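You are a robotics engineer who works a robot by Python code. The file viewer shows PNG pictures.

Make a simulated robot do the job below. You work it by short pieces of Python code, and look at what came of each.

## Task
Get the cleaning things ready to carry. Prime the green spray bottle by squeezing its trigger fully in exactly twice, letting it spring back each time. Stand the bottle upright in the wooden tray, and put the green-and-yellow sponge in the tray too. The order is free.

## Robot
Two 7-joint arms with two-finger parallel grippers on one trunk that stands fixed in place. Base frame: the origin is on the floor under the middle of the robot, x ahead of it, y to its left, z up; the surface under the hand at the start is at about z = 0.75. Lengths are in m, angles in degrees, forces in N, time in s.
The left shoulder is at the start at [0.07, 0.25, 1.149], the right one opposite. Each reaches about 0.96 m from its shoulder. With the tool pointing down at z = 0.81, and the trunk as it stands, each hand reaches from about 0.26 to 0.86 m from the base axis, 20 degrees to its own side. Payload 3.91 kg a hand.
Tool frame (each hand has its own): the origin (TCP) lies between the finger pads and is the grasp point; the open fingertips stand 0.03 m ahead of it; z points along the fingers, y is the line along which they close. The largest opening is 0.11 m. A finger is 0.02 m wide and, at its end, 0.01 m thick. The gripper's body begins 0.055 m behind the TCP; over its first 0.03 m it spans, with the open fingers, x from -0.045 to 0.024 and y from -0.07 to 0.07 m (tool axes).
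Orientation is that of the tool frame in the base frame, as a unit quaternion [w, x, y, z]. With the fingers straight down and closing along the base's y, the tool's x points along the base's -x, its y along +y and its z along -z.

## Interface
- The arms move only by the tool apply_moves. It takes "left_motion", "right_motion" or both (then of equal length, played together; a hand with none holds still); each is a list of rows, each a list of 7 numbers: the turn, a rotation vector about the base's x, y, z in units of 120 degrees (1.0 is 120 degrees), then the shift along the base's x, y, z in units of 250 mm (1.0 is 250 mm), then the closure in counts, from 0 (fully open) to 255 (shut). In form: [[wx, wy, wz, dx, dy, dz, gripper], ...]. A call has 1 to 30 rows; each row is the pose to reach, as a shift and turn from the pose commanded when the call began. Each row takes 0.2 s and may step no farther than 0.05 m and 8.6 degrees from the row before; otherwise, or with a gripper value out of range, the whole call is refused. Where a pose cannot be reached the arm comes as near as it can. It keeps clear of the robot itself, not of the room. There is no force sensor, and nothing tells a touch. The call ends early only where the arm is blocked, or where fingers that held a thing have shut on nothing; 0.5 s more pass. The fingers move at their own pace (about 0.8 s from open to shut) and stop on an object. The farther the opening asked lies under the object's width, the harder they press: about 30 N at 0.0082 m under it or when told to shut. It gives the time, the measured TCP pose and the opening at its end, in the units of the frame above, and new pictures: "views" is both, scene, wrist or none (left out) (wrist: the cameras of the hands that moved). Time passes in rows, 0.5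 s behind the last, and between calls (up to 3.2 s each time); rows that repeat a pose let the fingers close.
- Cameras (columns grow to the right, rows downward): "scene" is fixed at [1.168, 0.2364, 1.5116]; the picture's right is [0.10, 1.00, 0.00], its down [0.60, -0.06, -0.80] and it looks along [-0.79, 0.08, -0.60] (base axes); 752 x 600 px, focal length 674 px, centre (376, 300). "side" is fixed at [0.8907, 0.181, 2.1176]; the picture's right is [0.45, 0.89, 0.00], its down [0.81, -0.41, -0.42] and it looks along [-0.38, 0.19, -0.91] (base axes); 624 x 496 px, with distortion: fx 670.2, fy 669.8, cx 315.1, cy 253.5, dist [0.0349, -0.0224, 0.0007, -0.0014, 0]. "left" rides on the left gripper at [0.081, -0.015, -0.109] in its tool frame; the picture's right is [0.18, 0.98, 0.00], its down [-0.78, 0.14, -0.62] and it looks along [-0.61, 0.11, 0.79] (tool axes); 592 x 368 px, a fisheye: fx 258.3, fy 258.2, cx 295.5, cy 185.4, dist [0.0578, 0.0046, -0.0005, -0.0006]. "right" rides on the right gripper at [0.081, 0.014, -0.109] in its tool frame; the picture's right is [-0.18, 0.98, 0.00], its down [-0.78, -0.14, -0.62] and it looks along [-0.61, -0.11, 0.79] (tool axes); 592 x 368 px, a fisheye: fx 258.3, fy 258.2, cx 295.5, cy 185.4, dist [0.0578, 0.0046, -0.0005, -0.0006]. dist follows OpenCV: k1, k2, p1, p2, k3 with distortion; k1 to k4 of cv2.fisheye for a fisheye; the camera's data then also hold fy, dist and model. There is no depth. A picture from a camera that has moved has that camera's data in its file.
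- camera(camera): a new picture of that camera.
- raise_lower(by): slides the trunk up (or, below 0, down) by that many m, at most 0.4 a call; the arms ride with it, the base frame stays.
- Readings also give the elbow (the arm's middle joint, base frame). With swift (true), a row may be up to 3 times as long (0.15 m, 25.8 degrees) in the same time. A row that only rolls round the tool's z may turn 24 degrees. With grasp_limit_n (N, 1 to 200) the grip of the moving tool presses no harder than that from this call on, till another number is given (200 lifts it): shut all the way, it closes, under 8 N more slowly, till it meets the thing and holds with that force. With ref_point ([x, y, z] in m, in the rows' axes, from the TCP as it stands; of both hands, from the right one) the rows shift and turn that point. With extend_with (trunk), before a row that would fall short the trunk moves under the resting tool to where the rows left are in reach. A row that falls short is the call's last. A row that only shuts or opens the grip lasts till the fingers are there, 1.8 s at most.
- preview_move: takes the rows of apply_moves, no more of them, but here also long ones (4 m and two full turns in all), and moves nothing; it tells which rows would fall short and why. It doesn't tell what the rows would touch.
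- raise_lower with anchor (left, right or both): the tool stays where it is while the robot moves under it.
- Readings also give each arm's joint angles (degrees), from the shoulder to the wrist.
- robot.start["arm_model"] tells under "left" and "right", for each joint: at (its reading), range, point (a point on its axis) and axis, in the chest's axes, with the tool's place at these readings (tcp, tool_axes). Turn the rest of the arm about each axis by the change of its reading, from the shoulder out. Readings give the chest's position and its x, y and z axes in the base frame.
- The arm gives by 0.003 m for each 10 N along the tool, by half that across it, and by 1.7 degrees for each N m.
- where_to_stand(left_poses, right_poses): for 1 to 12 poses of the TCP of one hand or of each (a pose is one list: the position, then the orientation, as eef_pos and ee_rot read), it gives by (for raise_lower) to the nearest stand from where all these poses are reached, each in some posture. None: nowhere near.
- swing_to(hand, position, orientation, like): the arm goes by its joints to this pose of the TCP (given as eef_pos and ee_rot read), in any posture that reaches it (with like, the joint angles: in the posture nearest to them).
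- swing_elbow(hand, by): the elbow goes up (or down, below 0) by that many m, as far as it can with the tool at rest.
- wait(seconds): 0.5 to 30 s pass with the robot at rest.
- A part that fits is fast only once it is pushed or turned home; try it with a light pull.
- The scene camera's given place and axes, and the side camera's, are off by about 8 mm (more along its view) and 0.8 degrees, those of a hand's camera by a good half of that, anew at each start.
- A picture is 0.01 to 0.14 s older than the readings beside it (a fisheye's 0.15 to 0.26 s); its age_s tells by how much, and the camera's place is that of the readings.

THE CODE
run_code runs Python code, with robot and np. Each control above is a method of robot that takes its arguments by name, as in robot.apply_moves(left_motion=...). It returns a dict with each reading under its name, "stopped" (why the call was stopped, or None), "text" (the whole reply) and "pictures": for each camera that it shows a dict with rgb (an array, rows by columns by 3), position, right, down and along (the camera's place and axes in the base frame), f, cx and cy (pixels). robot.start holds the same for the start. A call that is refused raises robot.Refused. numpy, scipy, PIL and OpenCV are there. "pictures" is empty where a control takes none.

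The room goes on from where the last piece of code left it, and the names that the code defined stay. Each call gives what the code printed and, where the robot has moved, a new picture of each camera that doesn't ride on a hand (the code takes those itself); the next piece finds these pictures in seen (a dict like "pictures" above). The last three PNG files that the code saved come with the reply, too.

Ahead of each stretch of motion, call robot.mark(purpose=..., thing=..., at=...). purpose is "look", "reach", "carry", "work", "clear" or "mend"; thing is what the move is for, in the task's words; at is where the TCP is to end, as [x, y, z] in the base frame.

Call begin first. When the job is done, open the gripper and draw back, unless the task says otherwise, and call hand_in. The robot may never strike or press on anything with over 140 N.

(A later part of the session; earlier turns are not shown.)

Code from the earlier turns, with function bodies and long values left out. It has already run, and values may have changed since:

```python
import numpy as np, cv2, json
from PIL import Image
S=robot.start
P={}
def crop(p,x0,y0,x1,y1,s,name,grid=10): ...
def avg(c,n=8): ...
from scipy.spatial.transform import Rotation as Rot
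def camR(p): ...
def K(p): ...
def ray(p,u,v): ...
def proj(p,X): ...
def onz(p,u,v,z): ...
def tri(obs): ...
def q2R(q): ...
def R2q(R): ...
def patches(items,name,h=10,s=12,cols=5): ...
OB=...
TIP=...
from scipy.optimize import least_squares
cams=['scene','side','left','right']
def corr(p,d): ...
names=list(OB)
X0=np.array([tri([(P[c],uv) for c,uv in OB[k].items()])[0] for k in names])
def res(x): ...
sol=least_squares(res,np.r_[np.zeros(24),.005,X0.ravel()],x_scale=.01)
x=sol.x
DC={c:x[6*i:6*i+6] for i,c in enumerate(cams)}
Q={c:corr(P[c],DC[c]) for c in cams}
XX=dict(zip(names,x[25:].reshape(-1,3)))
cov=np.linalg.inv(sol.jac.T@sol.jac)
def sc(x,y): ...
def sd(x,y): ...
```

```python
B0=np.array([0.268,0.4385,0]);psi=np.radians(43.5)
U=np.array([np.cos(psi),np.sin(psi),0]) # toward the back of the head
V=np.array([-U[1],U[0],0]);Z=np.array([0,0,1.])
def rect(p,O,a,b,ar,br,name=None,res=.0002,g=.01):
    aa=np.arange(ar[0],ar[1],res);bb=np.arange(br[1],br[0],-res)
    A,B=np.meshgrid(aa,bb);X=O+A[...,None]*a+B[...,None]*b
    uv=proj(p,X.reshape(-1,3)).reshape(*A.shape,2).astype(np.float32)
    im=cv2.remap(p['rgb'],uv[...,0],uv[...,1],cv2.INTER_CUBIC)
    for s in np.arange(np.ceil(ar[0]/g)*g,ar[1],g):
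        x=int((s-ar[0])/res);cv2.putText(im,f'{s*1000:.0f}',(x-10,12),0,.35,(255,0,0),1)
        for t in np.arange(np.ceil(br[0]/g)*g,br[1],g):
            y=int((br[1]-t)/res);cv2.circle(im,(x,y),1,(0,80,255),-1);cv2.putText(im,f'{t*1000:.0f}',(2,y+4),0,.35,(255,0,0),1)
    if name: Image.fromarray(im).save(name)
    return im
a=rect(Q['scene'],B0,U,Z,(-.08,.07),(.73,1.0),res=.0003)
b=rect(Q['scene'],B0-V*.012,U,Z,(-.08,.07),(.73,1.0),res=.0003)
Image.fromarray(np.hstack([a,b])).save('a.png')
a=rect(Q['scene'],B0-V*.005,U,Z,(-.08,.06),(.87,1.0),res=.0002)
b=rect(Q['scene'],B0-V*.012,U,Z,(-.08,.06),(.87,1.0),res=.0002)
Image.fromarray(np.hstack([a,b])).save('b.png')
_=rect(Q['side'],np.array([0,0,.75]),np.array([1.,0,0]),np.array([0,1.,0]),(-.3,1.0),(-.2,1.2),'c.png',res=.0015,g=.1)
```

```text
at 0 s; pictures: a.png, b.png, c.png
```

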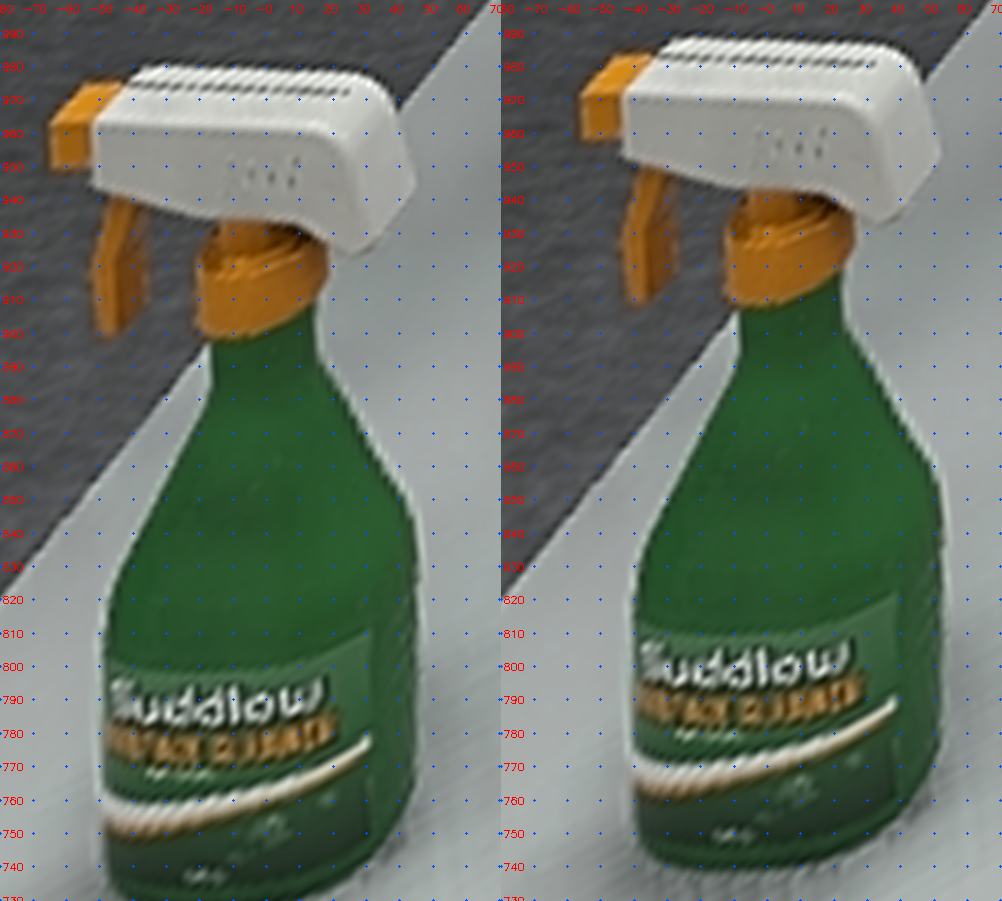

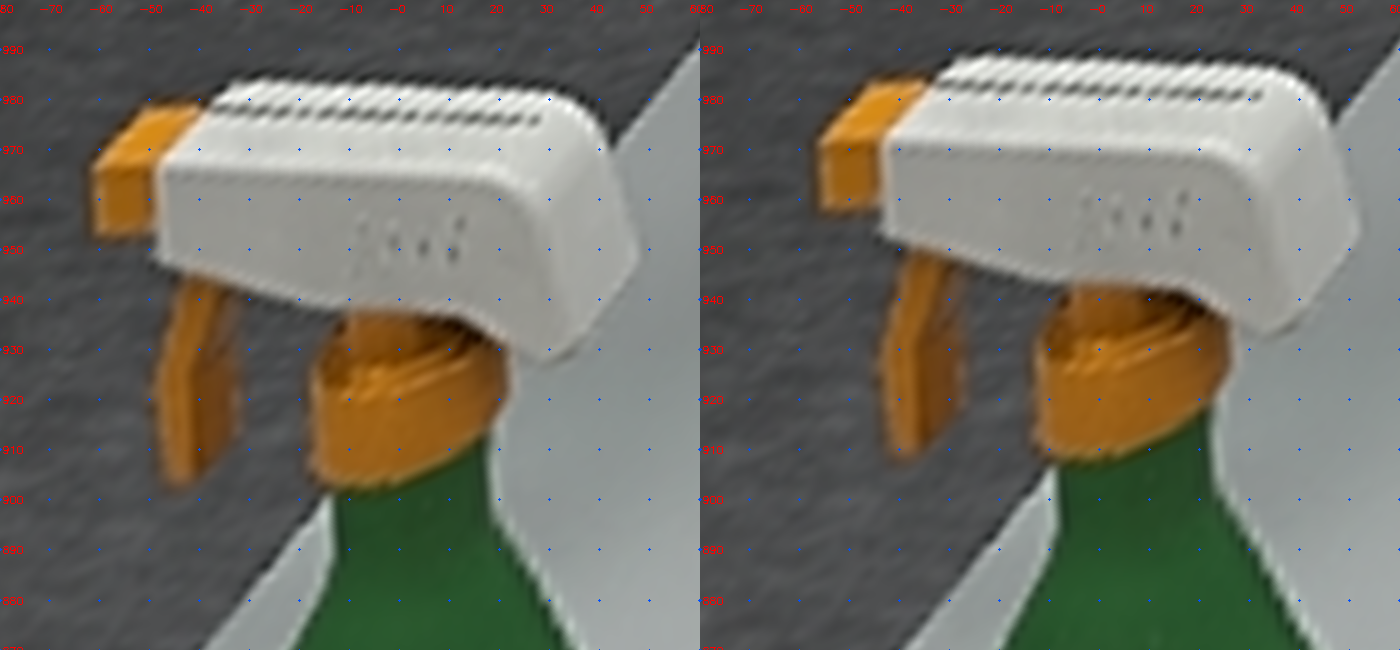

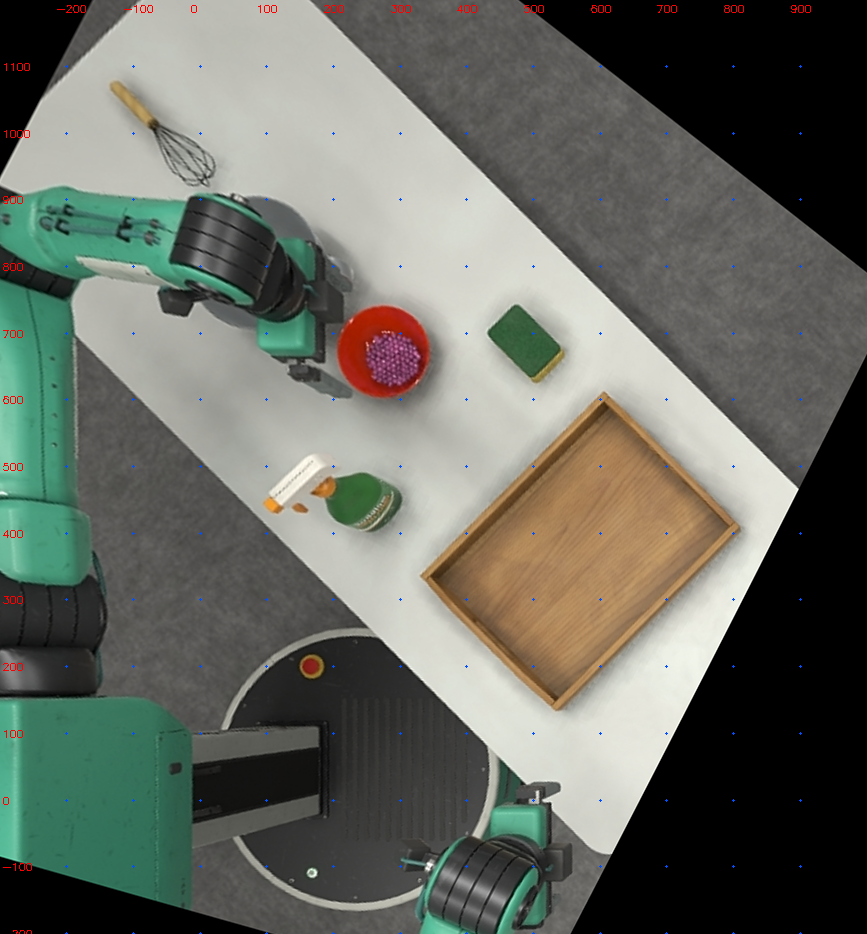

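```python
def zon(p,uv,xy):
    f=lambda z:(proj(p,[xy[0],xy[1],z[0]])[0]-uv)
    s=least_squares(f,[.76]);return s.x[0].round(4),s.fun.round(1)
Ait=onz(Q['scene'],389.8,351.6,.7922);print(Ait)
print('floor',zon(Q['scene'],(390.3,367.2),Ait))
print('table C',zon(Q['scene'],(265,468),XX['C']),'table A',zon(Q['left'],(170,26.5),XX['A']),'B',zon(Q['left'],(292.3,169),XX['B']))
# sponge top
for c in['scene','side','left']:
    im=Q[c]['rgb'].astype(int);u,v=proj(Q[c],[.5,.675,.78])[0]
    m=((im[...,1]-im[...,0]>14)&(im[...,1]-im[...,2]>8)).astype(np.uint8)
    n,l=cv2.connectedComponents(m);mm=(l==l[int(v),int(u)]).astype(np.uint8)
    ct=max(cv2.findContours(mm,0,1)[0],key=len)[:,0]
    for z in(.775,.78,.785):
        pts=np.array([onz(Q[c],a,b,z)[:2] for a,b in ct])*1000
        print(c,z,np.round(np.hstack(cv2.minAreaRect(pts.astype(np.float32))),1))
AM=S['arm_model'];CP=np.array(S['chest position']);CA=np.array(S['chest axes']).T
def fk(h,q,dz=0):
    m=AM[h];R=np.eye(3);t=np.zeros(3);pts=[]
    for i in range(7):
        a=np.array(m['axis'][i]);a=a/np.linalg.norm(a);p=np.array(m['point'][i])
        pts.append(CP+[0,0,dz]+CA@(R@p+t))
        Ri=Rot.from_rotvec(a*np.radians(q[i]-m['at'][i])).as_matrix()
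        t=R@(p-Ri@p)+t;R=R@Ri
    return CP+[0,0,dz]+CA@(R@np.array(m['tcp'])+t),CA@R@np.array(m['tool_axes']).T,np.array(pts)
def ik(h,T,R,q0):
    rg=np.array(AM[h]['range']);q0=np.clip(q0,rg[:,0]+.01,rg[:,1]-.01)
    def f(q):
        t,r,_=fk(h,q);return np.r_[(t-T)*1000,Rot.from_matrix(r@R.T).as_rotvec()*300,(q-q0)*.03]
    s=least_squares(f,q0,bounds=rg.T);return s.x,np.linalg.norm(s.fun[:6])
def Rdown(yaw): return Rot.from_euler('z',yaw,degrees=True).as_matrix()@np.diag([-1.,1,-1])
def Rside(az,pitch,up=True):
    a,p=np.radians([az,pitch]);z=np.array([np.cos(a)*np.cos(p),np.sin(a)*np.cos(p),-np.sin(p)])
    x=Z-z*z[2];x/=np.linalg.norm(x)
    if not up:x=-x
    return np.stack([x,np.cross(z,x),z],1)
def track(h,q,T0,R0,T1,R1,n=12):
    w=Rot.from_matrix(R1@R0.T).as_rotvec();e=0
    for s in np.linspace(0,1,n+1)[1:]:
        q,er=ik(h,T0+(T1-T0)*s,Rot.from_rotvec(w*s).as_matrix()@R0,q);e=max(e,er)
    return q,e,er
T0=np.array(S['right_eef_pos']);q0=np.array(S['right_joint angles'])
for T1,az in[((.268,.4385,.91),133.5),((.50,.29,.918),133.5),((.50,.29,.918),110),((.50,.29,.918),90),((.50,.29,.918),60),((.50,.29,.918),45)]:
    for up in(True,False):
        R1=Rside(az,5,up);q,e,er=track('right',q0,T0,Rdown(0),np.array(T1),R1)
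        w=Rot.from_matrix(R1@Rdown(0).T).as_rotvec()
        r=robot.preview_move(right_motion=[list(w/np.radians(120))+list((np.array(T1)-T0)/.25)+[0]])
        print(T1,az,up,q.round(0),round(e,1),round(er,1),fk('right',q)[2][3],'turn',np.degrees(np.linalg.norm(w)).round());print('   ',r['text'])
```

```text
[0.3598 0.3311 0.7922]
floor (np.float64(0.758), array([-0.9, -0. ]))
table C (np.float64(0.7517), array([ 0.8, -0.1])) table A (np.float64(0.747), array([0.1, 0.3])) B (np.float64(0.7478), array([0.3, 0. ]))
scene 0.775 [490.1 680.2  64.9  98.7  44.9]
scene 0.78 [494.6 677.2  64.5  98.1  44.9]
scene 0.785 [499.2 674.2  64.1  97.4  44.9]
side 0.775 [492.6 680.5  65.4  95.3  45.1]
side 0.78 [494.1 678.7  65.1  95.   45.1]
side 0.785 [495.5 676.8  64.9  94.6  45.1]
left 0.775 [496.3 679.7  65.1  95.1  44.5]
left 0.78 [494.  678.2  64.3  94.1  44.5]
left 0.785 [491.8 676.8  63.6  93.   44.5]
(0.268, 0.4385, 0.91) 133.5 True [ 56. -23. -90.  65. -40.  45. -87.] 6.7 6.7 [ 0.3673 -0.075   0.9455] turn 95.0
    right hand would fall short: row 1 (row 1: the arm would meet the robot's body; short by 0.036 m and 5.0 degrees; no clear posture reaches the last pose from here; it does with the tool turned by [1.0, -1.0, -15.0] degrees about the base axes; with extend_with the robot looks for a place from which the rows are in reach)
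(0.268, 0.4385, 0.91) 133.5 False [  77.  -23. -113.   71. -164.  -36. -120.] 30.0 30.0 [ 0.4188 -0.0764  1.0576] turn 146.0
    right hand would fall short: row 1 (row 1: joint 7 at its end (1 is at the shoulder); short by 0.194 m and 46.0 degrees; no clear posture reaches the last pose from here; it does with the tool turned by [1.0, -1.0, -15.0] degrees about the base axes; with extend_with the robot looks for a place from which the rows are in reach)
(0.5, 0.29, 0.918) 133.5 True [ 55. -15. -58.  47. -58.  83. -87.] 0.0 0.0 [ 0.3871 -0.1269  0.9376] turn 95.0
    every row is in reach
(0.5, 0.29, 0.918) 133.5 False [  88.  -19. -135.   47. -145.  -76. -122.] 112.6 0.0 [ 0.4422 -0.1058  1.1217] turn 146.0
    right hand would fall short: row 1 (row 1: joint 7 at its end (1 is at the shoulder); short by 0.178 m and 66.0 degrees; another posture of the arm reaches the last pose; with extend_with the robot looks for a place from which the rows are in reach)
(0.5, 0.29, 0.918) 110 True [ 45.  -6. -57.  71. -70.  55. -72.] 0.0 0.0 [ 0.358 -0.19   0.877] turn 106.0
    every row is in reach
(0.5, 0.29, 0.918) 110 False [  92.   -9. -129.   71. -128.  -46. -138.] 26.7 0.0 [ 0.4624 -0.1726  1.1484] turn 130.0
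    right hand would fall short: row 1 (row 1: joint 7 at its end (1 is at the shoulder); short by 0.125 m and 41.0 degrees; another posture of the arm reaches the last pose; with extend_with the robot looks for a place from which the rows are in reach)
(0.5, 0.29, 0.918) 90 True [ 40.  -2. -60.  85. -93.  33. -50.] 0.0 0.0 [ 0.3343 -0.2195  0.8492] turn 117.0
    every row is in reach
(0.5, 0.29, 0.918) 90 False [  75.    3. -105.   85. -124.  -12. -160.] 0.0 0.0 [ 0.4554 -0.2513  1.0413] turn 117.0
    every row is in reach
(0.5, 0.29, 0.918) 60 True [  18.  -13.  -50.   96. -162.   32.  -11.] 0.0 0.0 [ 0.2024 -0.1455  0.785 ] turn 137.0
    every row is in reach
(0.5, 0.29, 0.918) 60 False [  29.   -6.  -59.   95. -164.   29. -172.] 16.5 14.4 [ 0.27   -0.1943  0.8059] turn 101.0
    right hand would fall short: row 1 (row 1: joint 5 at its end (1 is at the shoulder); short by 0.09 m and 23.0 degrees; another posture of the arm reaches the last pose; with extend_with the robot looks for a place from which the rows are in reach)
(0.5, 0.29, 0.918) 45 True [   4.  -23.  -40.   96. -164.   28.  -29.] 40.2 40.2 [ 0.1073 -0.0818  0.7865] turn 147.0
    every row is in reach
(0.5, 0.29, 0.918) 45 False [ 110.  -23. -127.   98. -164.   64.  -49.] 78.8 78.8 [ 0.414  -0.0786  1.259 ] turn 94.0
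    right hand would fall short: row 1 (row 1: joint 5 at its end (1 is at the shoulder); short by 0.082 m and 20.0 degrees; another posture of the arm reaches the last pose; with extend_with the robot looks for a place from which the rows are in reach)
at 0 s; pictures: scene, side
```

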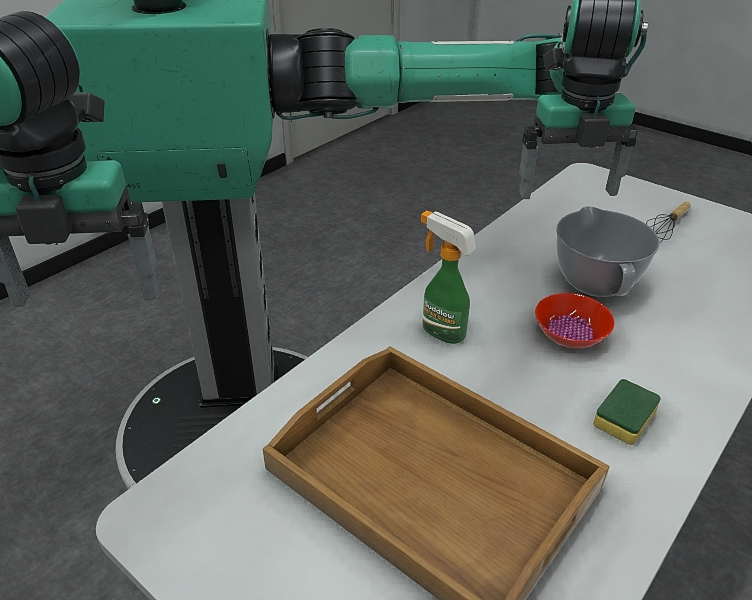

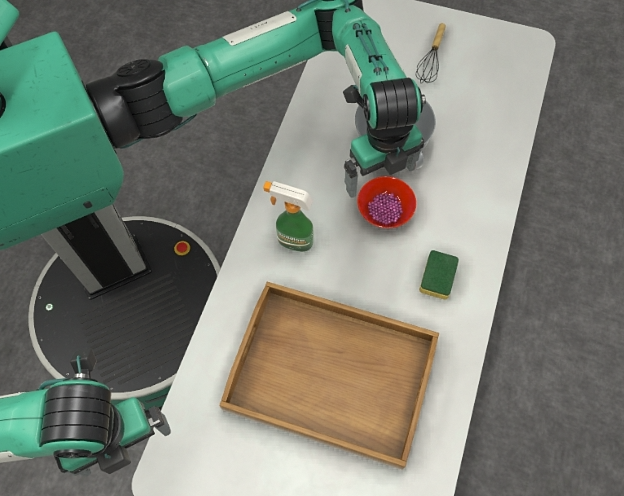

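```python
CMD={h:[np.array(S[h+'_eef_pos']),q2R(S[h+'_ee_rot']),0] for h in('left','right')}
def cnt(gap): return float(np.clip(255*(1-gap/.11),0,255))
def rows(h,poses):
    T0,R0,_=CMD[h]
    return [[float(v) for v in np.r_[Rot.from_matrix(R@R0.T).as_rotvec()/np.radians(120),(np.array(T)-T0)/.25,round(g)]] for T,R,g in poses]
def ease(s): return s*s*(3-2*s)*.6+s*.4
def bez(h,ctrl,R1=None,g1=None,n=8,start=None,rs=(0,1)):
    T0,R0,g0=start or CMD[h];R1=R0 if R1 is None else R1;g1=g0 if g1 is None else g1
    C=np.array([T0]+[np.array(c,float) for c in ctrl]);w=Rot.from_matrix(R1@R0.T).as_rotvec()
    def B(t):
        c=C.copy()
        while len(c)>1:c=c[:-1]*(1-t)+c[1:]*t
        return c[0]
    ts=np.linspace(0,1,200);pp=np.array([B(t) for t in ts]);L=np.r_[0,np.cumsum(np.linalg.norm(np.diff(pp,axis=0),axis=1)+1e-9)];L/=L[-1]
    out=[]
    for i in range(1,n+1):
        s=ease(i/n);sr=np.clip((s-rs[0])/(rs[1]-rs[0]),0,1)
        out.append((B(np.interp(s,L,ts)),Rot.from_rotvec(w*sr).as_matrix()@R0,g0+(g1-g0)*s))
    return out
def steps(h,poses):
    ps=[CMD[h]]+list(poses)
    return round(max(np.linalg.norm(a[0]-b[0]) for a,b in zip(ps,ps[1:])),4),round(max(np.degrees(Rot.from_matrix(a[1]@b[1].T).magnitude()) for a,b in zip(ps,ps[1:])),2)
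def prev(**kw):
    print({h:steps(h,p) for h,p in kw.items()},robot.preview_move(**{h+'_motion':rows(h,p) for h,p in kw.items()})['text'])
def go(left=None,right=None,**kw):
    global LAST
    m={h:p for h,p in(('left',left),('right',right)) if p}
    r=robot.apply_moves(**{h+'_motion':rows(h,p) for h,p in m.items()},**kw)
    for h,p in m.items(): CMD[h]=[np.array(p[-1][0]),p[-1][1],p[-1][2]]
    print(r['text']);LAST=r
    for h in m: print(h,'err',np.array(r[h+'_eef_pos'])-CMD[h][0],np.degrees(Rot.from_matrix(q2R(r[h+'_ee_rot'])@CMD[h][1].T).as_rotvec()))
    return r
pre=np.array([.268,.4385,1.025])
p1=bez('left',[[.28,.452,1.075],pre],Rdown(43.5),cnt(.07),n=8)
prev(left=p1)
seq=[(pre,Rdown(43.5),0),(np.array([.268,.4385,.97]),Rdown(43.5),0),(np.array([.275,.435,1.06]),Rdown(43.5),0),(np.array([.52,.31,1.06]),Rdown(20),0),(np.array([.52,.31,.98]),Rdown(20),0),(np.array([.52,.31,1.06]),Rdown(20),0),(np.array([.494,.678,.88]),Rdown(-45),0),(np.array([.494,.678,.787]),Rdown(-45),0),(np.array([.494,.678,.88]),Rdown(-45),0),(np.array([.63,.45,.88]),Rdown(-45),0),(np.array([.63,.45,.79]),Rdown(-45),0)]
prev(left=seq)
q=np.array(S['left_joint angles']);a=CMD['left']
for b in seq:
    q,e,er=track('left',q,a[0],a[1],b[0],b[1]);print(q.round(),round(e,1),fk('left',q)[2][3]);a=b
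```

```text
{'left': (np.float64(0.031), np.float64(6.97))} every row is in reach
{'left': (np.float64(0.4105), np.float64(65.0))} left hand would fall short: row 2, 11 (row 2: joint 4 at its end (1 is at the shoulder); short by 0.037 m and 0.0 degrees; another posture of the arm reaches the last pose; with extend_with the robot looks for a place from which the rows are in reach)
[ -64.   72.   84.  143.  101. -107.   81.] 0.0 [-0.0235  0.637   1.1014]
[ -66.   70.   74.  144.   91. -100.   78.] 2.8 [-0.0401  0.6316  1.0934]
[ -59.   76.   86.  141.  107. -112.   84.] 2.2 [0.0034 0.6432 1.1079]
[-66. 121.  76. 112. 104. -92.  71.] 0.0 [0.272  0.5848 1.2331]
[-66. 121.  64. 114.  99. -80.  71.] 0.0 [0.2765 0.5826 1.2307]
[-59. 122.  67. 112. 106. -88.  70.] 0.0 [0.2672 0.5808 1.257 ]
[-66.  98.  50.  82.  95. -75. -47.] 0.0 [0.1373 0.6445 1.1646]
[-66. 107.  29.  77. 108. -55. -50.] 0.0 [0.1893 0.6306 1.1825]
[-50. 101.  30.  82. 100. -71. -48.] 0.0 [0.1452 0.6412 1.1894]
[-66. 130.  38.  84. 112. -61. -24.] 0.0 [0.3182 0.5486 1.2443]
[-66. 147.  11.  81. 140. -37. -38.] 6.7 [0.3854 0.4649 1.2674]
at 0 s; pictures: scene, side
```

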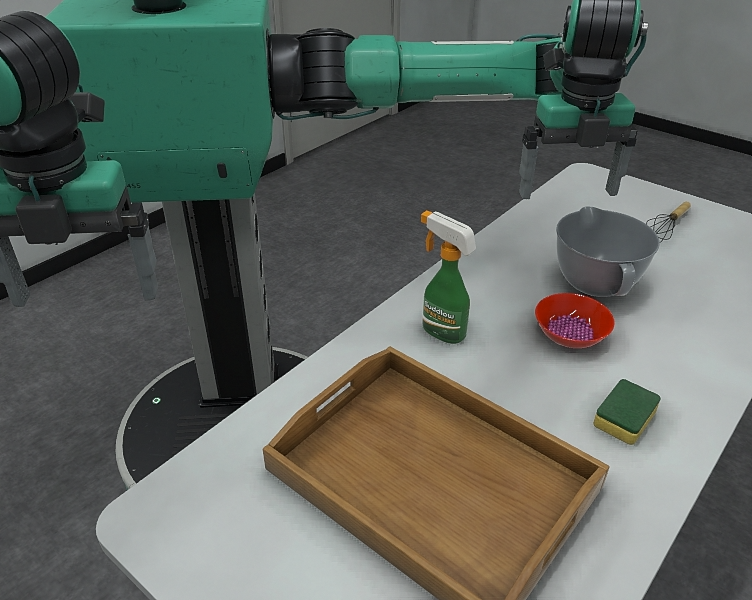

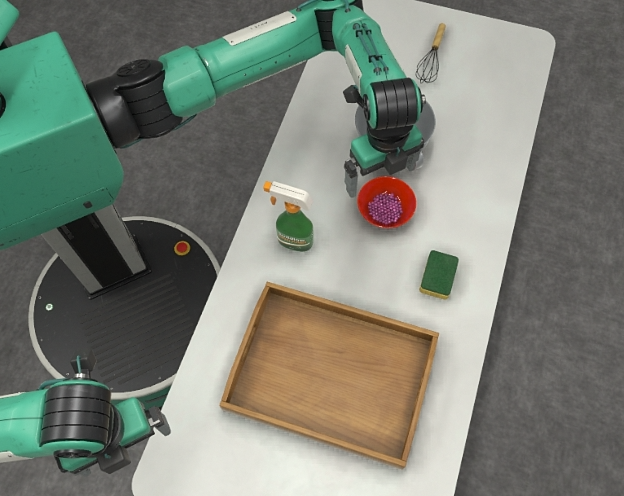

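```python
def Rt(yaw,t): return Rdown(yaw)@Rot.from_euler('y',t,degrees=True).as_matrix()
print(Rt(43.5,10)[:,2])
A=np.array
for t in(6,10,15,20):
  for sp in([.63,.45],[.61,.48]):
    pre=A([.268,.4385,.97])-Rt(43.5,t)[:,2]*.05
    p1=bez('left',[pre-Rt(43.5,t)[:,2]*.04+[.02,.02,0],pre],Rt(43.5,t),cnt(.07),n=8)
    seq=p1+[(A([.268,.4385,.97]),Rt(43.5,t),0),(A([.275,.435,1.05]),Rt(43.5,t),0),(A([.40,.38,1.06]),Rt(32,t),0),(A([.52,.31,1.04]),Rt(20,t),0),(A([.52,.31,.98]),Rt(20,t),0),(A([.52,.31,1.04]),Rt(20,t),0),(A([.51,.5,1.0]),Rt(-10,t/2),0),(A([.494,.678,.88]),Rdown(-45),0),(A([.494,.678,.787]),Rdown(-45),0),(A([.494,.678,.86]),Rdown(-45),0),(A(sp+[.86]),Rdown(-45),0),(A(sp+[.795]),Rdown(-45),0)]
    print(t,sp);prev(left=seq)
  q=np.array(S['left_joint angles']);a=CMD['left']
  for i,b in enumerate(seq):
    q,e,er=track('left',q,a[0],a[1],b[0],b[1],4);a=b
    if t==10:print(i+1,q.round(),round(e,1),fk('left',q)[2][3])
```

```text
[-0.126  -0.1195 -0.9848]
6 [0.63, 0.45]
{'left': (np.float64(0.2655), np.float64(35.12))} every row is in reach
6 [0.61, 0.48]
{'left': (np.float64(0.2295), np.float64(35.12))} every row is in reach
10 [0.63, 0.45]
{'left': (np.float64(0.2655), np.float64(35.34))} every row is in reach
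10 [0.61, 0.48]
{'left': (np.float64(0.2295), np.float64(35.34))} every row is in reach
1 [ -63.   84.   88.  114.   99. -115.   23.] 0.0 [0.0474 0.6499 1.1364]
2 [ -63.   82.   88.  117.  100. -115.   30.] 0.0 [0.0402 0.6493 1.1328]
3 [ -64.   81.   88.  121.  102. -114.   40.] 0.0 [0.0314 0.6484 1.1286]
4 [ -64.   79.   87.  125.  104. -114.   50.] 0.0 [0.0214 0.6471 1.1241]
5 [ -65.   78.   87.  129.  106. -112.   60.] 0.0 [0.0109 0.6454 1.1199]
6 [ -66.   76.   85.  133.  107. -110.   68.] 0.0 [0.0005 0.6434 1.1158]
7 [ -66.   75.   84.  135.  107. -109.   75.] 0.0 [-0.0083  0.6414  1.1112]
8 [ -66.   74.   82.  137.  107. -107.   78.] 0.0 [-0.0145  0.6398  1.1079]
9 [ -66.   71.   73.  139.   99. -102.   77.] 0.0 [-0.0299  0.6349  1.0976]
10 [ -60.   76.   83.  137.  112. -111.   83.] 0.0 [0.0053 0.6436 1.1085]
11 [ -64.  101.   79.  124.  112. -101.   78.] 0.0 [0.1546 0.6397 1.1849]
12 [-66. 123.  71. 106. 112. -92.  67.] 0.0 [0.2831 0.577  1.2362]
13 [-66. 124.  62. 108. 110. -83.  65.] 0.0 [0.2885 0.5737 1.2354]
14 [-61. 124.  64. 106. 114. -89.  65.] 0.0 [0.2805 0.5729 1.2555]
15 [-61. 105.  61. 101.  98. -93.  14.] 0.0 [0.181  0.6312 1.1998]
16 [-66.  98.  50.  82.  95. -75. -47.] 0.0 [0.1373 0.6445 1.1646]
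17 [-66. 107.  29.  77. 108. -55. -50.] 0.0 [0.1893 0.6306 1.1825]
18 [-53. 102.  29.  81. 102. -67. -48.] 0.0 [0.1527 0.6397 1.1891]
19 [-66. 126.  36.  85. 110. -59. -26.] 0.0 [0.3003 0.5655 1.2346]
20 [-66. 140.  16.  81. 131. -41. -36.] 0.0 [0.3583 0.5054 1.2558]
15 [0.63, 0.45]
{'left': (np.float64(0.2655), np.float64(35.77))} every row is in reach
15 [0.61, 0.48]
{'left': (np.float64(0.2295), np.float64(35.77))} every row is in reach
20 [0.63, 0.45]
{'left': (np.float64(0.2655), np.float64(36.36))} every row is in reach
20 [0.61, 0.48]
{'left': (np.float64(0.2295), np.float64(36.36))} every row is in reach
at 0 s; pictures: scene, side
```

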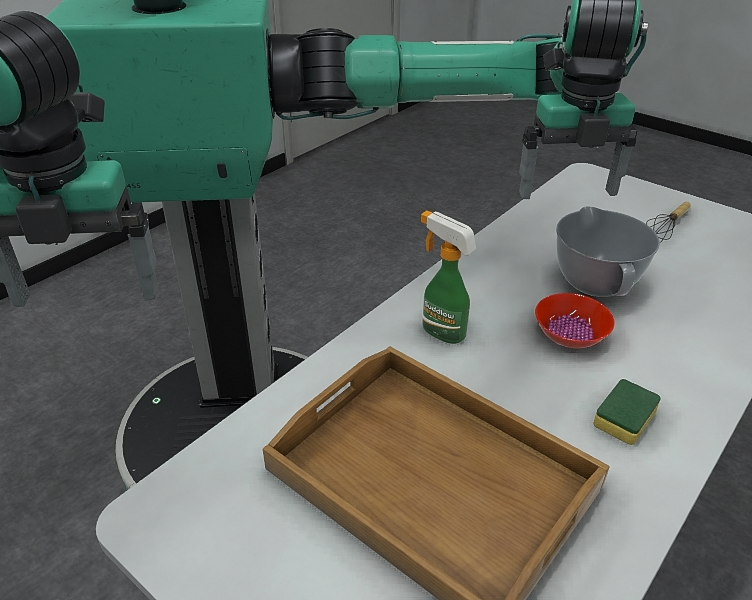

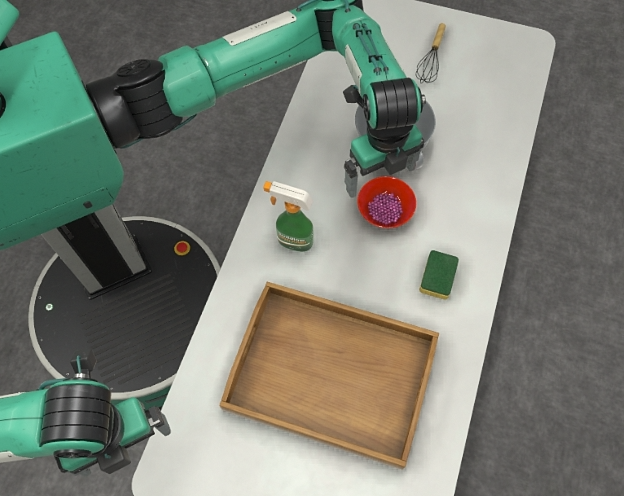

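```python
RG=Rt(43.5,10);G=A([.268,.4385,.97])+U*.0023
pre=G-RG[:,2]*.05
p1=bez('left',[pre-RG[:,2]*.04+[.02,.02,0],pre],RG,cnt(.06),n=8)
prev(left=p1)
robot.mark(purpose='reach',thing='green spray bottle',at=G.tolist())
r=go(left=p1,views='wrist')
def shot(c,n=6): return corr(avg(c,n),DC[c])
L1=shot('left');crop(L1,150,0,450,260,4,'a.png',20)
```

```text
{'left': (np.float64(0.0292), np.float64(7.13))} every row is in reach
time: 2.6
left_eef_pos: [0.2763, 0.4465, 1.0192]
left_ee_rot: [-0.08, -0.368, 0.926, -0.034]
left_finger_gap: 0.0598
left_joint angles: [-55.7, 72.8, 74.2, 137.3, 106.4, -110.7, 79.3]
left_elbow: [-0.0089, 0.6374, 1.0878]
right_eef_pos: [0.6272, 0.0025, 1.1548]
right_ee_rot: [-0.001, 0.0, 1.0, -0.001]
right_finger_gap: 0.11
right_joint angles: [97.5, 10.3, -70.6, 74.2, -88.4, 111.9, -114.6]
right_elbow: [0.4607, -0.3055, 1.2068]
left joints allow a turn about the tool's z of: [250.0, -90.0]
trunk travel left (down, up): [-0.584, 0.356]
chest position: [0.0026, 0.0021, 1.1476]
chest axes: [[1.0, 0.0, -0.003], [0.0, 1.0, -0.0017], [0.003, 0.0017, 1.0]]
left err [ 0.0003  0.0004 -0.    ] [-0.1483 -0.1838 -0.133 ]
at 3 s; pictures: scene, side, a.png
```

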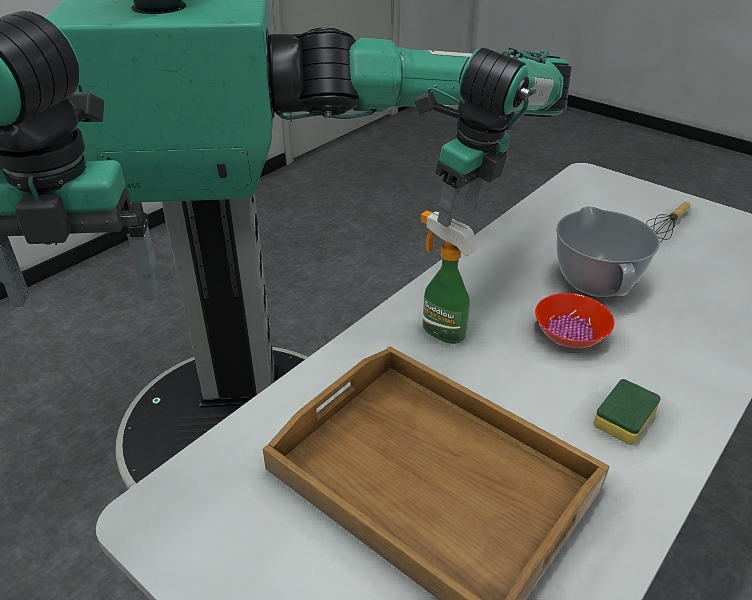

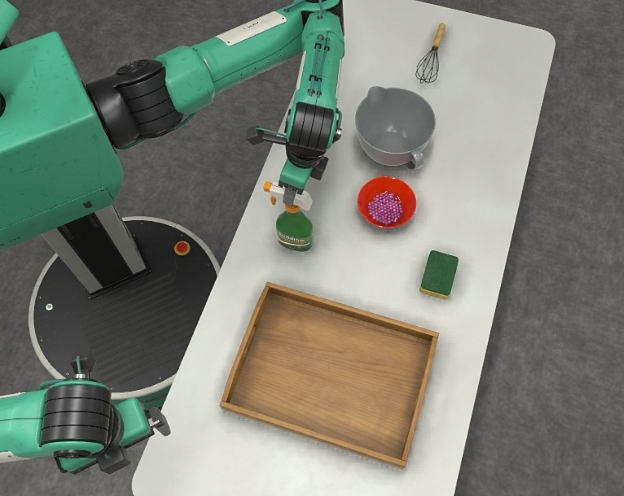

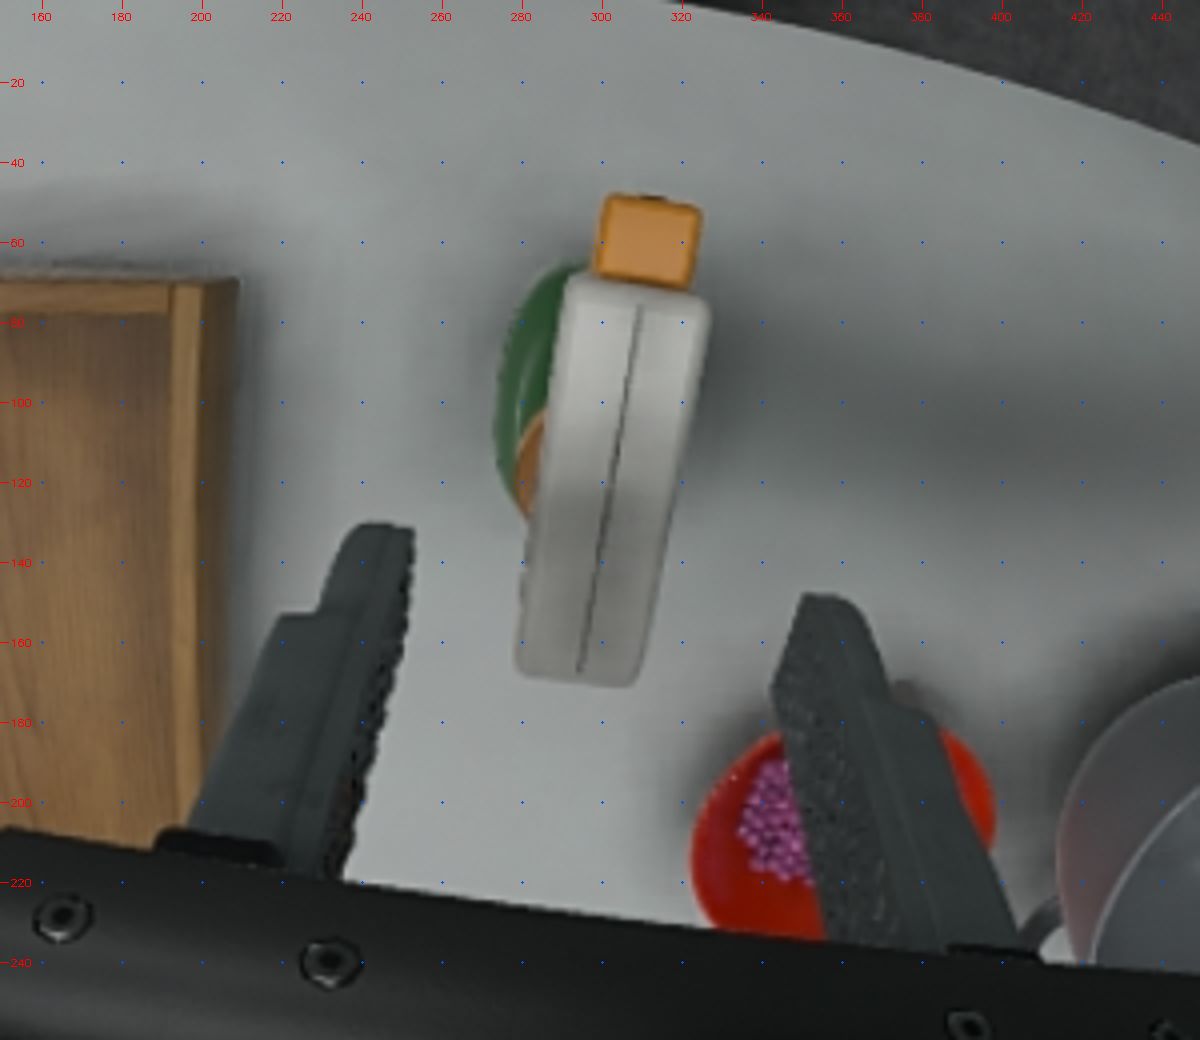

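```python
def l1(x,y): return (150+x/4-.5,y/4-.5)
def uvz(X): d=X-B0;return (np.array([d@U,d@V,X[2]])*1000).round(1)
for a in[(640,305),(580,672),(568,275),(712,300),(513,670),(637,685),(607,192),(703,206)]:
    print(a,uvz(onz(L1,*l1(*a),.9735)))
for nm,o in dict(h1=[(L1,l1(570,279)),(Q['scene'],OB['h1']['scene']),(Q['side'],OB['h1']['side'])],h2=[(L1,l1(708,302)),(Q['scene'],OB['h2']['scene']),(Q['side'],OB['h2']['side'])],n1=[(L1,l1(607,193)),(Q['scene'],sc(146,137))],n2=[(L1,l1(703,207)),(Q['scene'],sc(186,104))]).items():
    X,e=tri(o);print(nm,uvz(X),e)
print(proj(L1,XX['A']),l1(203,284),zon(L1,l1(238,279),XX['A']))
T=A(r['left_eef_pos']);R=q2R(r['left_ee_rot'])
print(proj(L1,[T+R@[.007,s*.03,.03] for s in(-1,1)]),l1(414,529),l1(803,594))
```

```text
(640, 305) [-40.1  -2.  973.5]
(580, 672) [ 24.9  -0.4 973.5]
(568, 275) [-42.8 -14.1 973.5]
(712, 300) [-43.1   9.1 973.5]
(513, 670) [ 26.4 -12.3 973.5]
(637, 685) [ 25.7  10.3 973.5]
(607, 192) [-56.8 -10.4 973.5]
(703, 206) [-57.5   4.7 973.5]
h1 [-41.9 -13.4 973.7] [array([0.4, 0.7]), array([-0.1, -0. ]), array([-0.2,  0.1])]
h2 [-42.7   8.5 974. ] [array([ 0., -0.]), array([ 0.2, -0. ]), array([-0.1,  0.1])]
n1 [-57.2 -10.5 970.6] [array([-0.3, -0.7]), array([0.3, 0. ])]
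n2 [-57.7   4.7 972.6] [array([-0.3, -0.5]), array([0.2, 0. ])]
[[199.9279  71.5832]] (200.25, 70.5) (np.float64(0.7494), array([0.1, 0.4]))
[[254.6366 134.7729]
 [348.7228 150.0744]] (253.0, 131.75) (350.25, 148.0)
at 3 s; pictures: none, as the robot has not moved
```

```python
B0=B0-V*.001;psi=np.radians(45);U=A([np.cos(psi),np.sin(psi),0]);V=A([-U[1],U[0],0])
RG=Rt(45,10);G=B0+[0,0,.970]+U*.0023
p=bez('left',[G],RG,cnt(.046),n=4);p+=[(G,RG,255)]
prev(left=p)
robot.mark(purpose='reach',thing='green spray bottle',at=G.tolist())
r=go(left=p,views='wrist')
L2=shot('left');crop(L2,150,0,450,260,3,'a.png',20)
C2=shot('scene');crop(C2,400,175,500,355,5,'b.png',10)
```

```text
{'left': (np.float64(0.0153), np.float64(0.46))} every row is in reach
time: 4.3
left_eef_pos: [0.2701, 0.4382, 0.9706]
left_ee_rot: [-0.081, -0.381, 0.92, -0.033]
left_finger_gap: 0.0236
left_joint angles: [-52.8, 68.9, 63.1, 139.7, 98.1, -107.0, 79.2]
left_elbow: [-0.0284, 0.6283, 1.0663]
right_eef_pos: [0.6273, 0.0024, 1.1548]
right_ee_rot: [-0.001, 0.0, 1.0, -0.001]
right_finger_gap: 0.11
right_joint angles: [97.5, 10.3, -70.6, 74.2, -88.4, 111.9, -114.6]
right_elbow: [0.4607, -0.3055, 1.2068]
left joints allow a turn about the tool's z of: [250.0, -90.0]
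trunk travel left (down, up): [-0.584, 0.356]
chest position: [0.0025, 0.0021, 1.1478]
chest axes: [[1.0, 0.0, -0.0029], [0.0, 1.0, -0.0018], [0.0029, 0.0018, 1.0]]
left err [-0.0002 -0.0012  0.0006] [ 0.0128  0.0684 -0.0132]
at 4 s; pictures: scene, side, a.png, b.png
```

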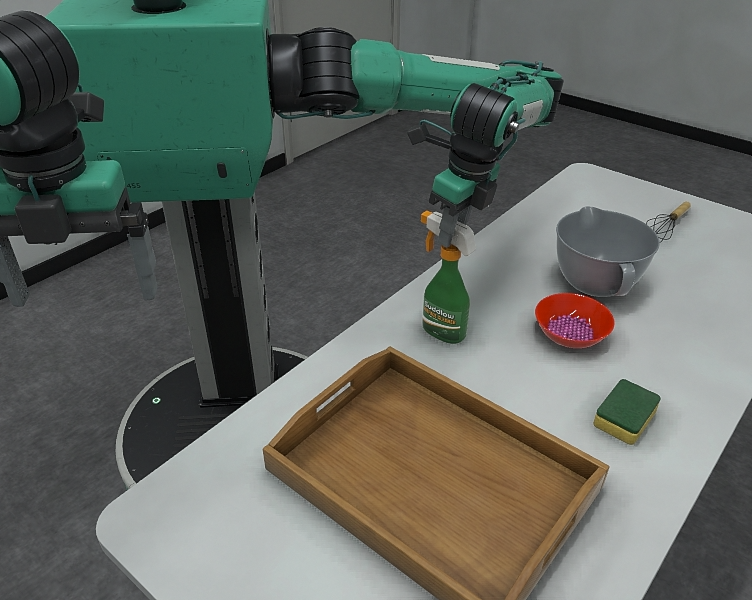

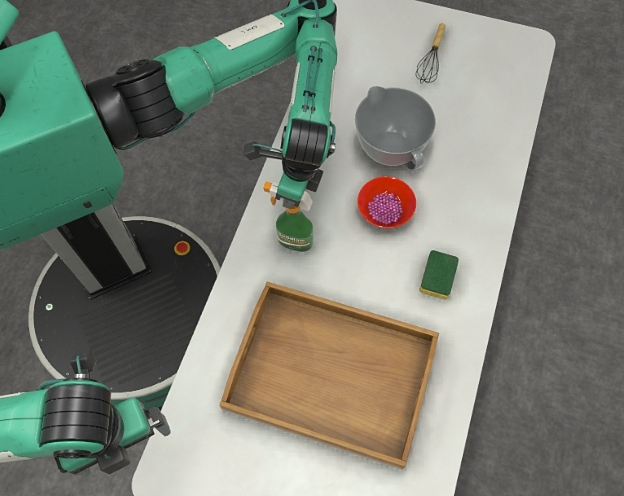

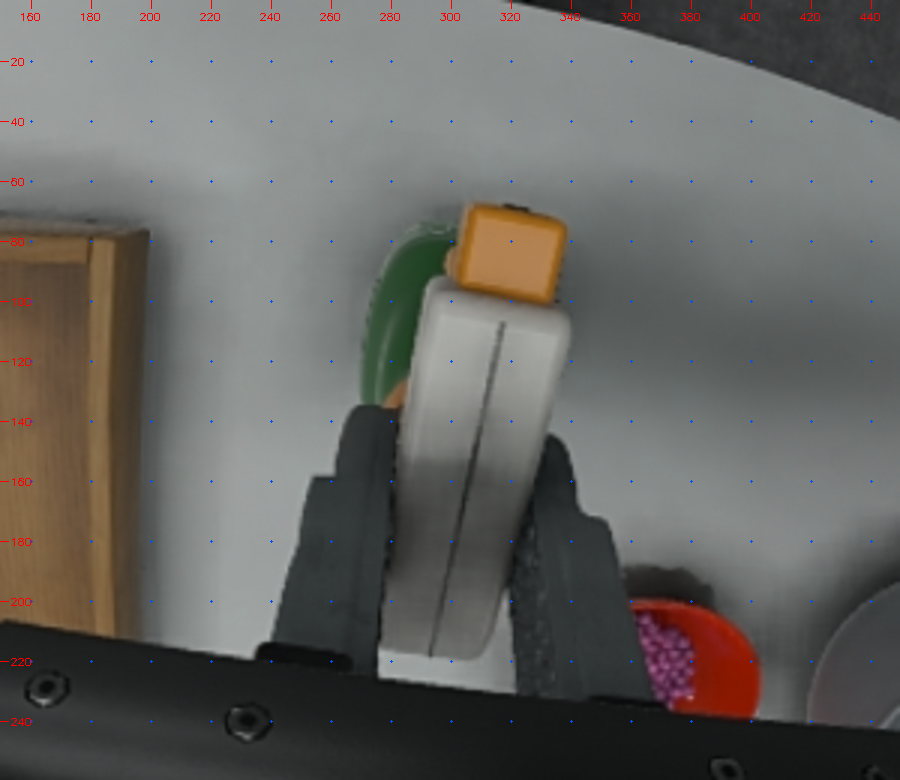

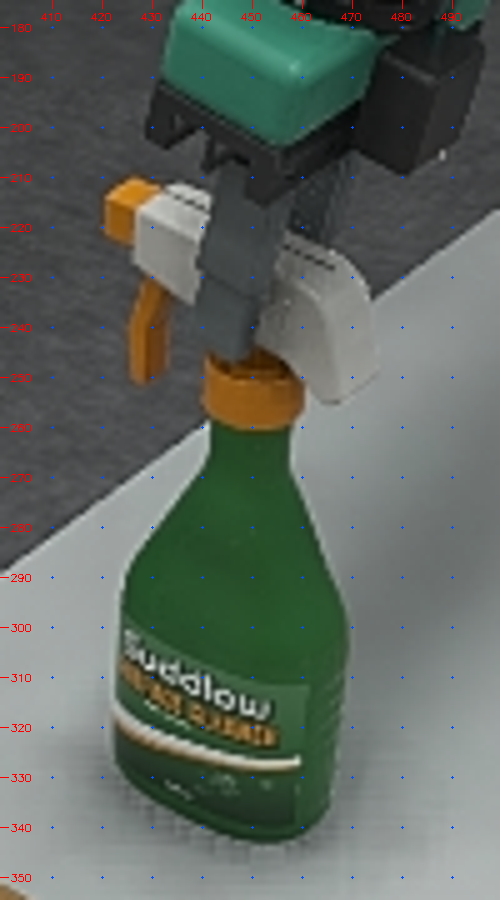

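```python
YAW=22
U2=A([np.cos(np.radians(YAW)),np.sin(np.radians(YAW)),0]);V2=A([-U2[1],U2[0],0])
B1=A([.525,.312,0]);RP=Rt(YAW,10);GP=B1+U2*.0023+[0,0,.979]
p=bez('left',[G+[.005,.005,.125],GP+[0,0,.125],GP+[0,0,.012]],RP,n=16,rs=(.12,.85))
for T,R,g in p: print(uvz(T-[0,0,.221]))
prev(left=p)
```

```text
[  3.2  -0.8 760.8]
[  5.4  -4.8 776.5]
[  9.3 -14.1 794.2]
[ 15.1 -29.5 811.2]
[ 22.4 -50.1 825.6]
[ 30.8 -74.7 836.8]
[  39.9 -101.7  844.4]
[  49.3 -130.2  848.4]
[  58.6 -158.9  848.9]
[  67.6 -186.9  845.7]
[  76.  -212.9  838.8]
[  83.2 -235.7  828. ]
[  88.9 -253.6  813.7]
[  92.5 -265.   797.3]
[  94.1 -270.   781.8]
[  94.4 -271.1  770. ]
{'left': (np.float64(0.0302), np.float64(2.55))} every row is in reach
at 4 s; pictures: scene, side
```

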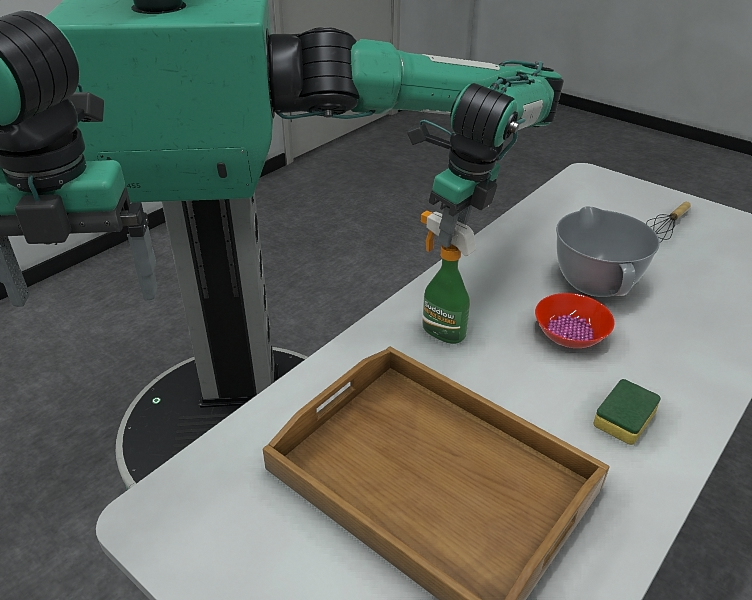

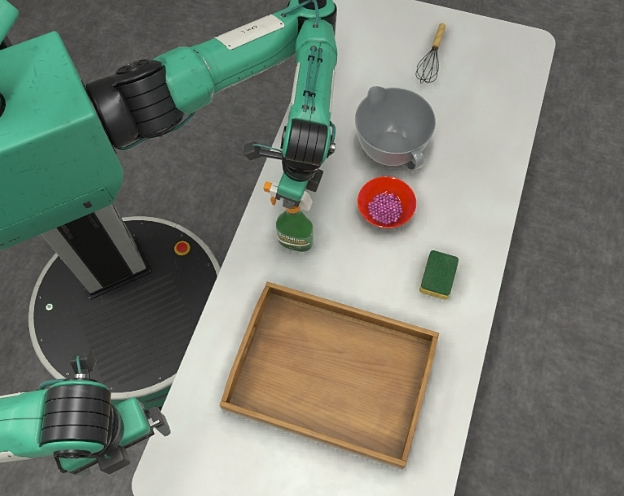

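```python
robot.mark(purpose='carry',thing='green spray bottle',at=GP.tolist())
r=go(left=p,views='wrist')
L3=shot('left');crop(L3,150,0,450,260,3,'a.png',20)
C3=shot('scene');crop(C3,350,260,500,480,4,'b.png',10)
crop(L3,0,0,592,368,2,'c.png',20)
```

```text
time: 8.1
left_eef_pos: [0.5258, 0.3118, 0.9915]
left_ee_rot: [-0.086, -0.19, 0.978, -0.016]
left_finger_gap: 0.0237
left_joint angles: [-52.5, 128.6, 45.3, 107.5, 117.4, -75.3, 63.5]
left_elbow: [0.286, 0.553, 1.2944]
right_eef_pos: [0.6271, 0.0029, 1.1546]
right_ee_rot: [-0.001, 0.0, 1.0, -0.001]
right_finger_gap: 0.11
right_joint angles: [97.6, 10.3, -70.5, 74.5, -88.3, 112.0, -114.2]
right_elbow: [0.4607, -0.3028, 1.2103]
left joints allow a turn about the tool's z of: [240.0, -120.0]
trunk travel left (down, up): [-0.584, 0.356]
chest position: [0.0053, 0.0006, 1.1491]
chest axes: [[1.0, 0.0, -0.0046], [0.0, 1.0, -0.0015], [0.0046, 0.0015, 1.0]]
left err [-0.0013 -0.0011  0.0005] [ 0.0603  0.0624 -0.0187]
at 8 s; pictures: scene, side, a.png, b.png, c.png
```

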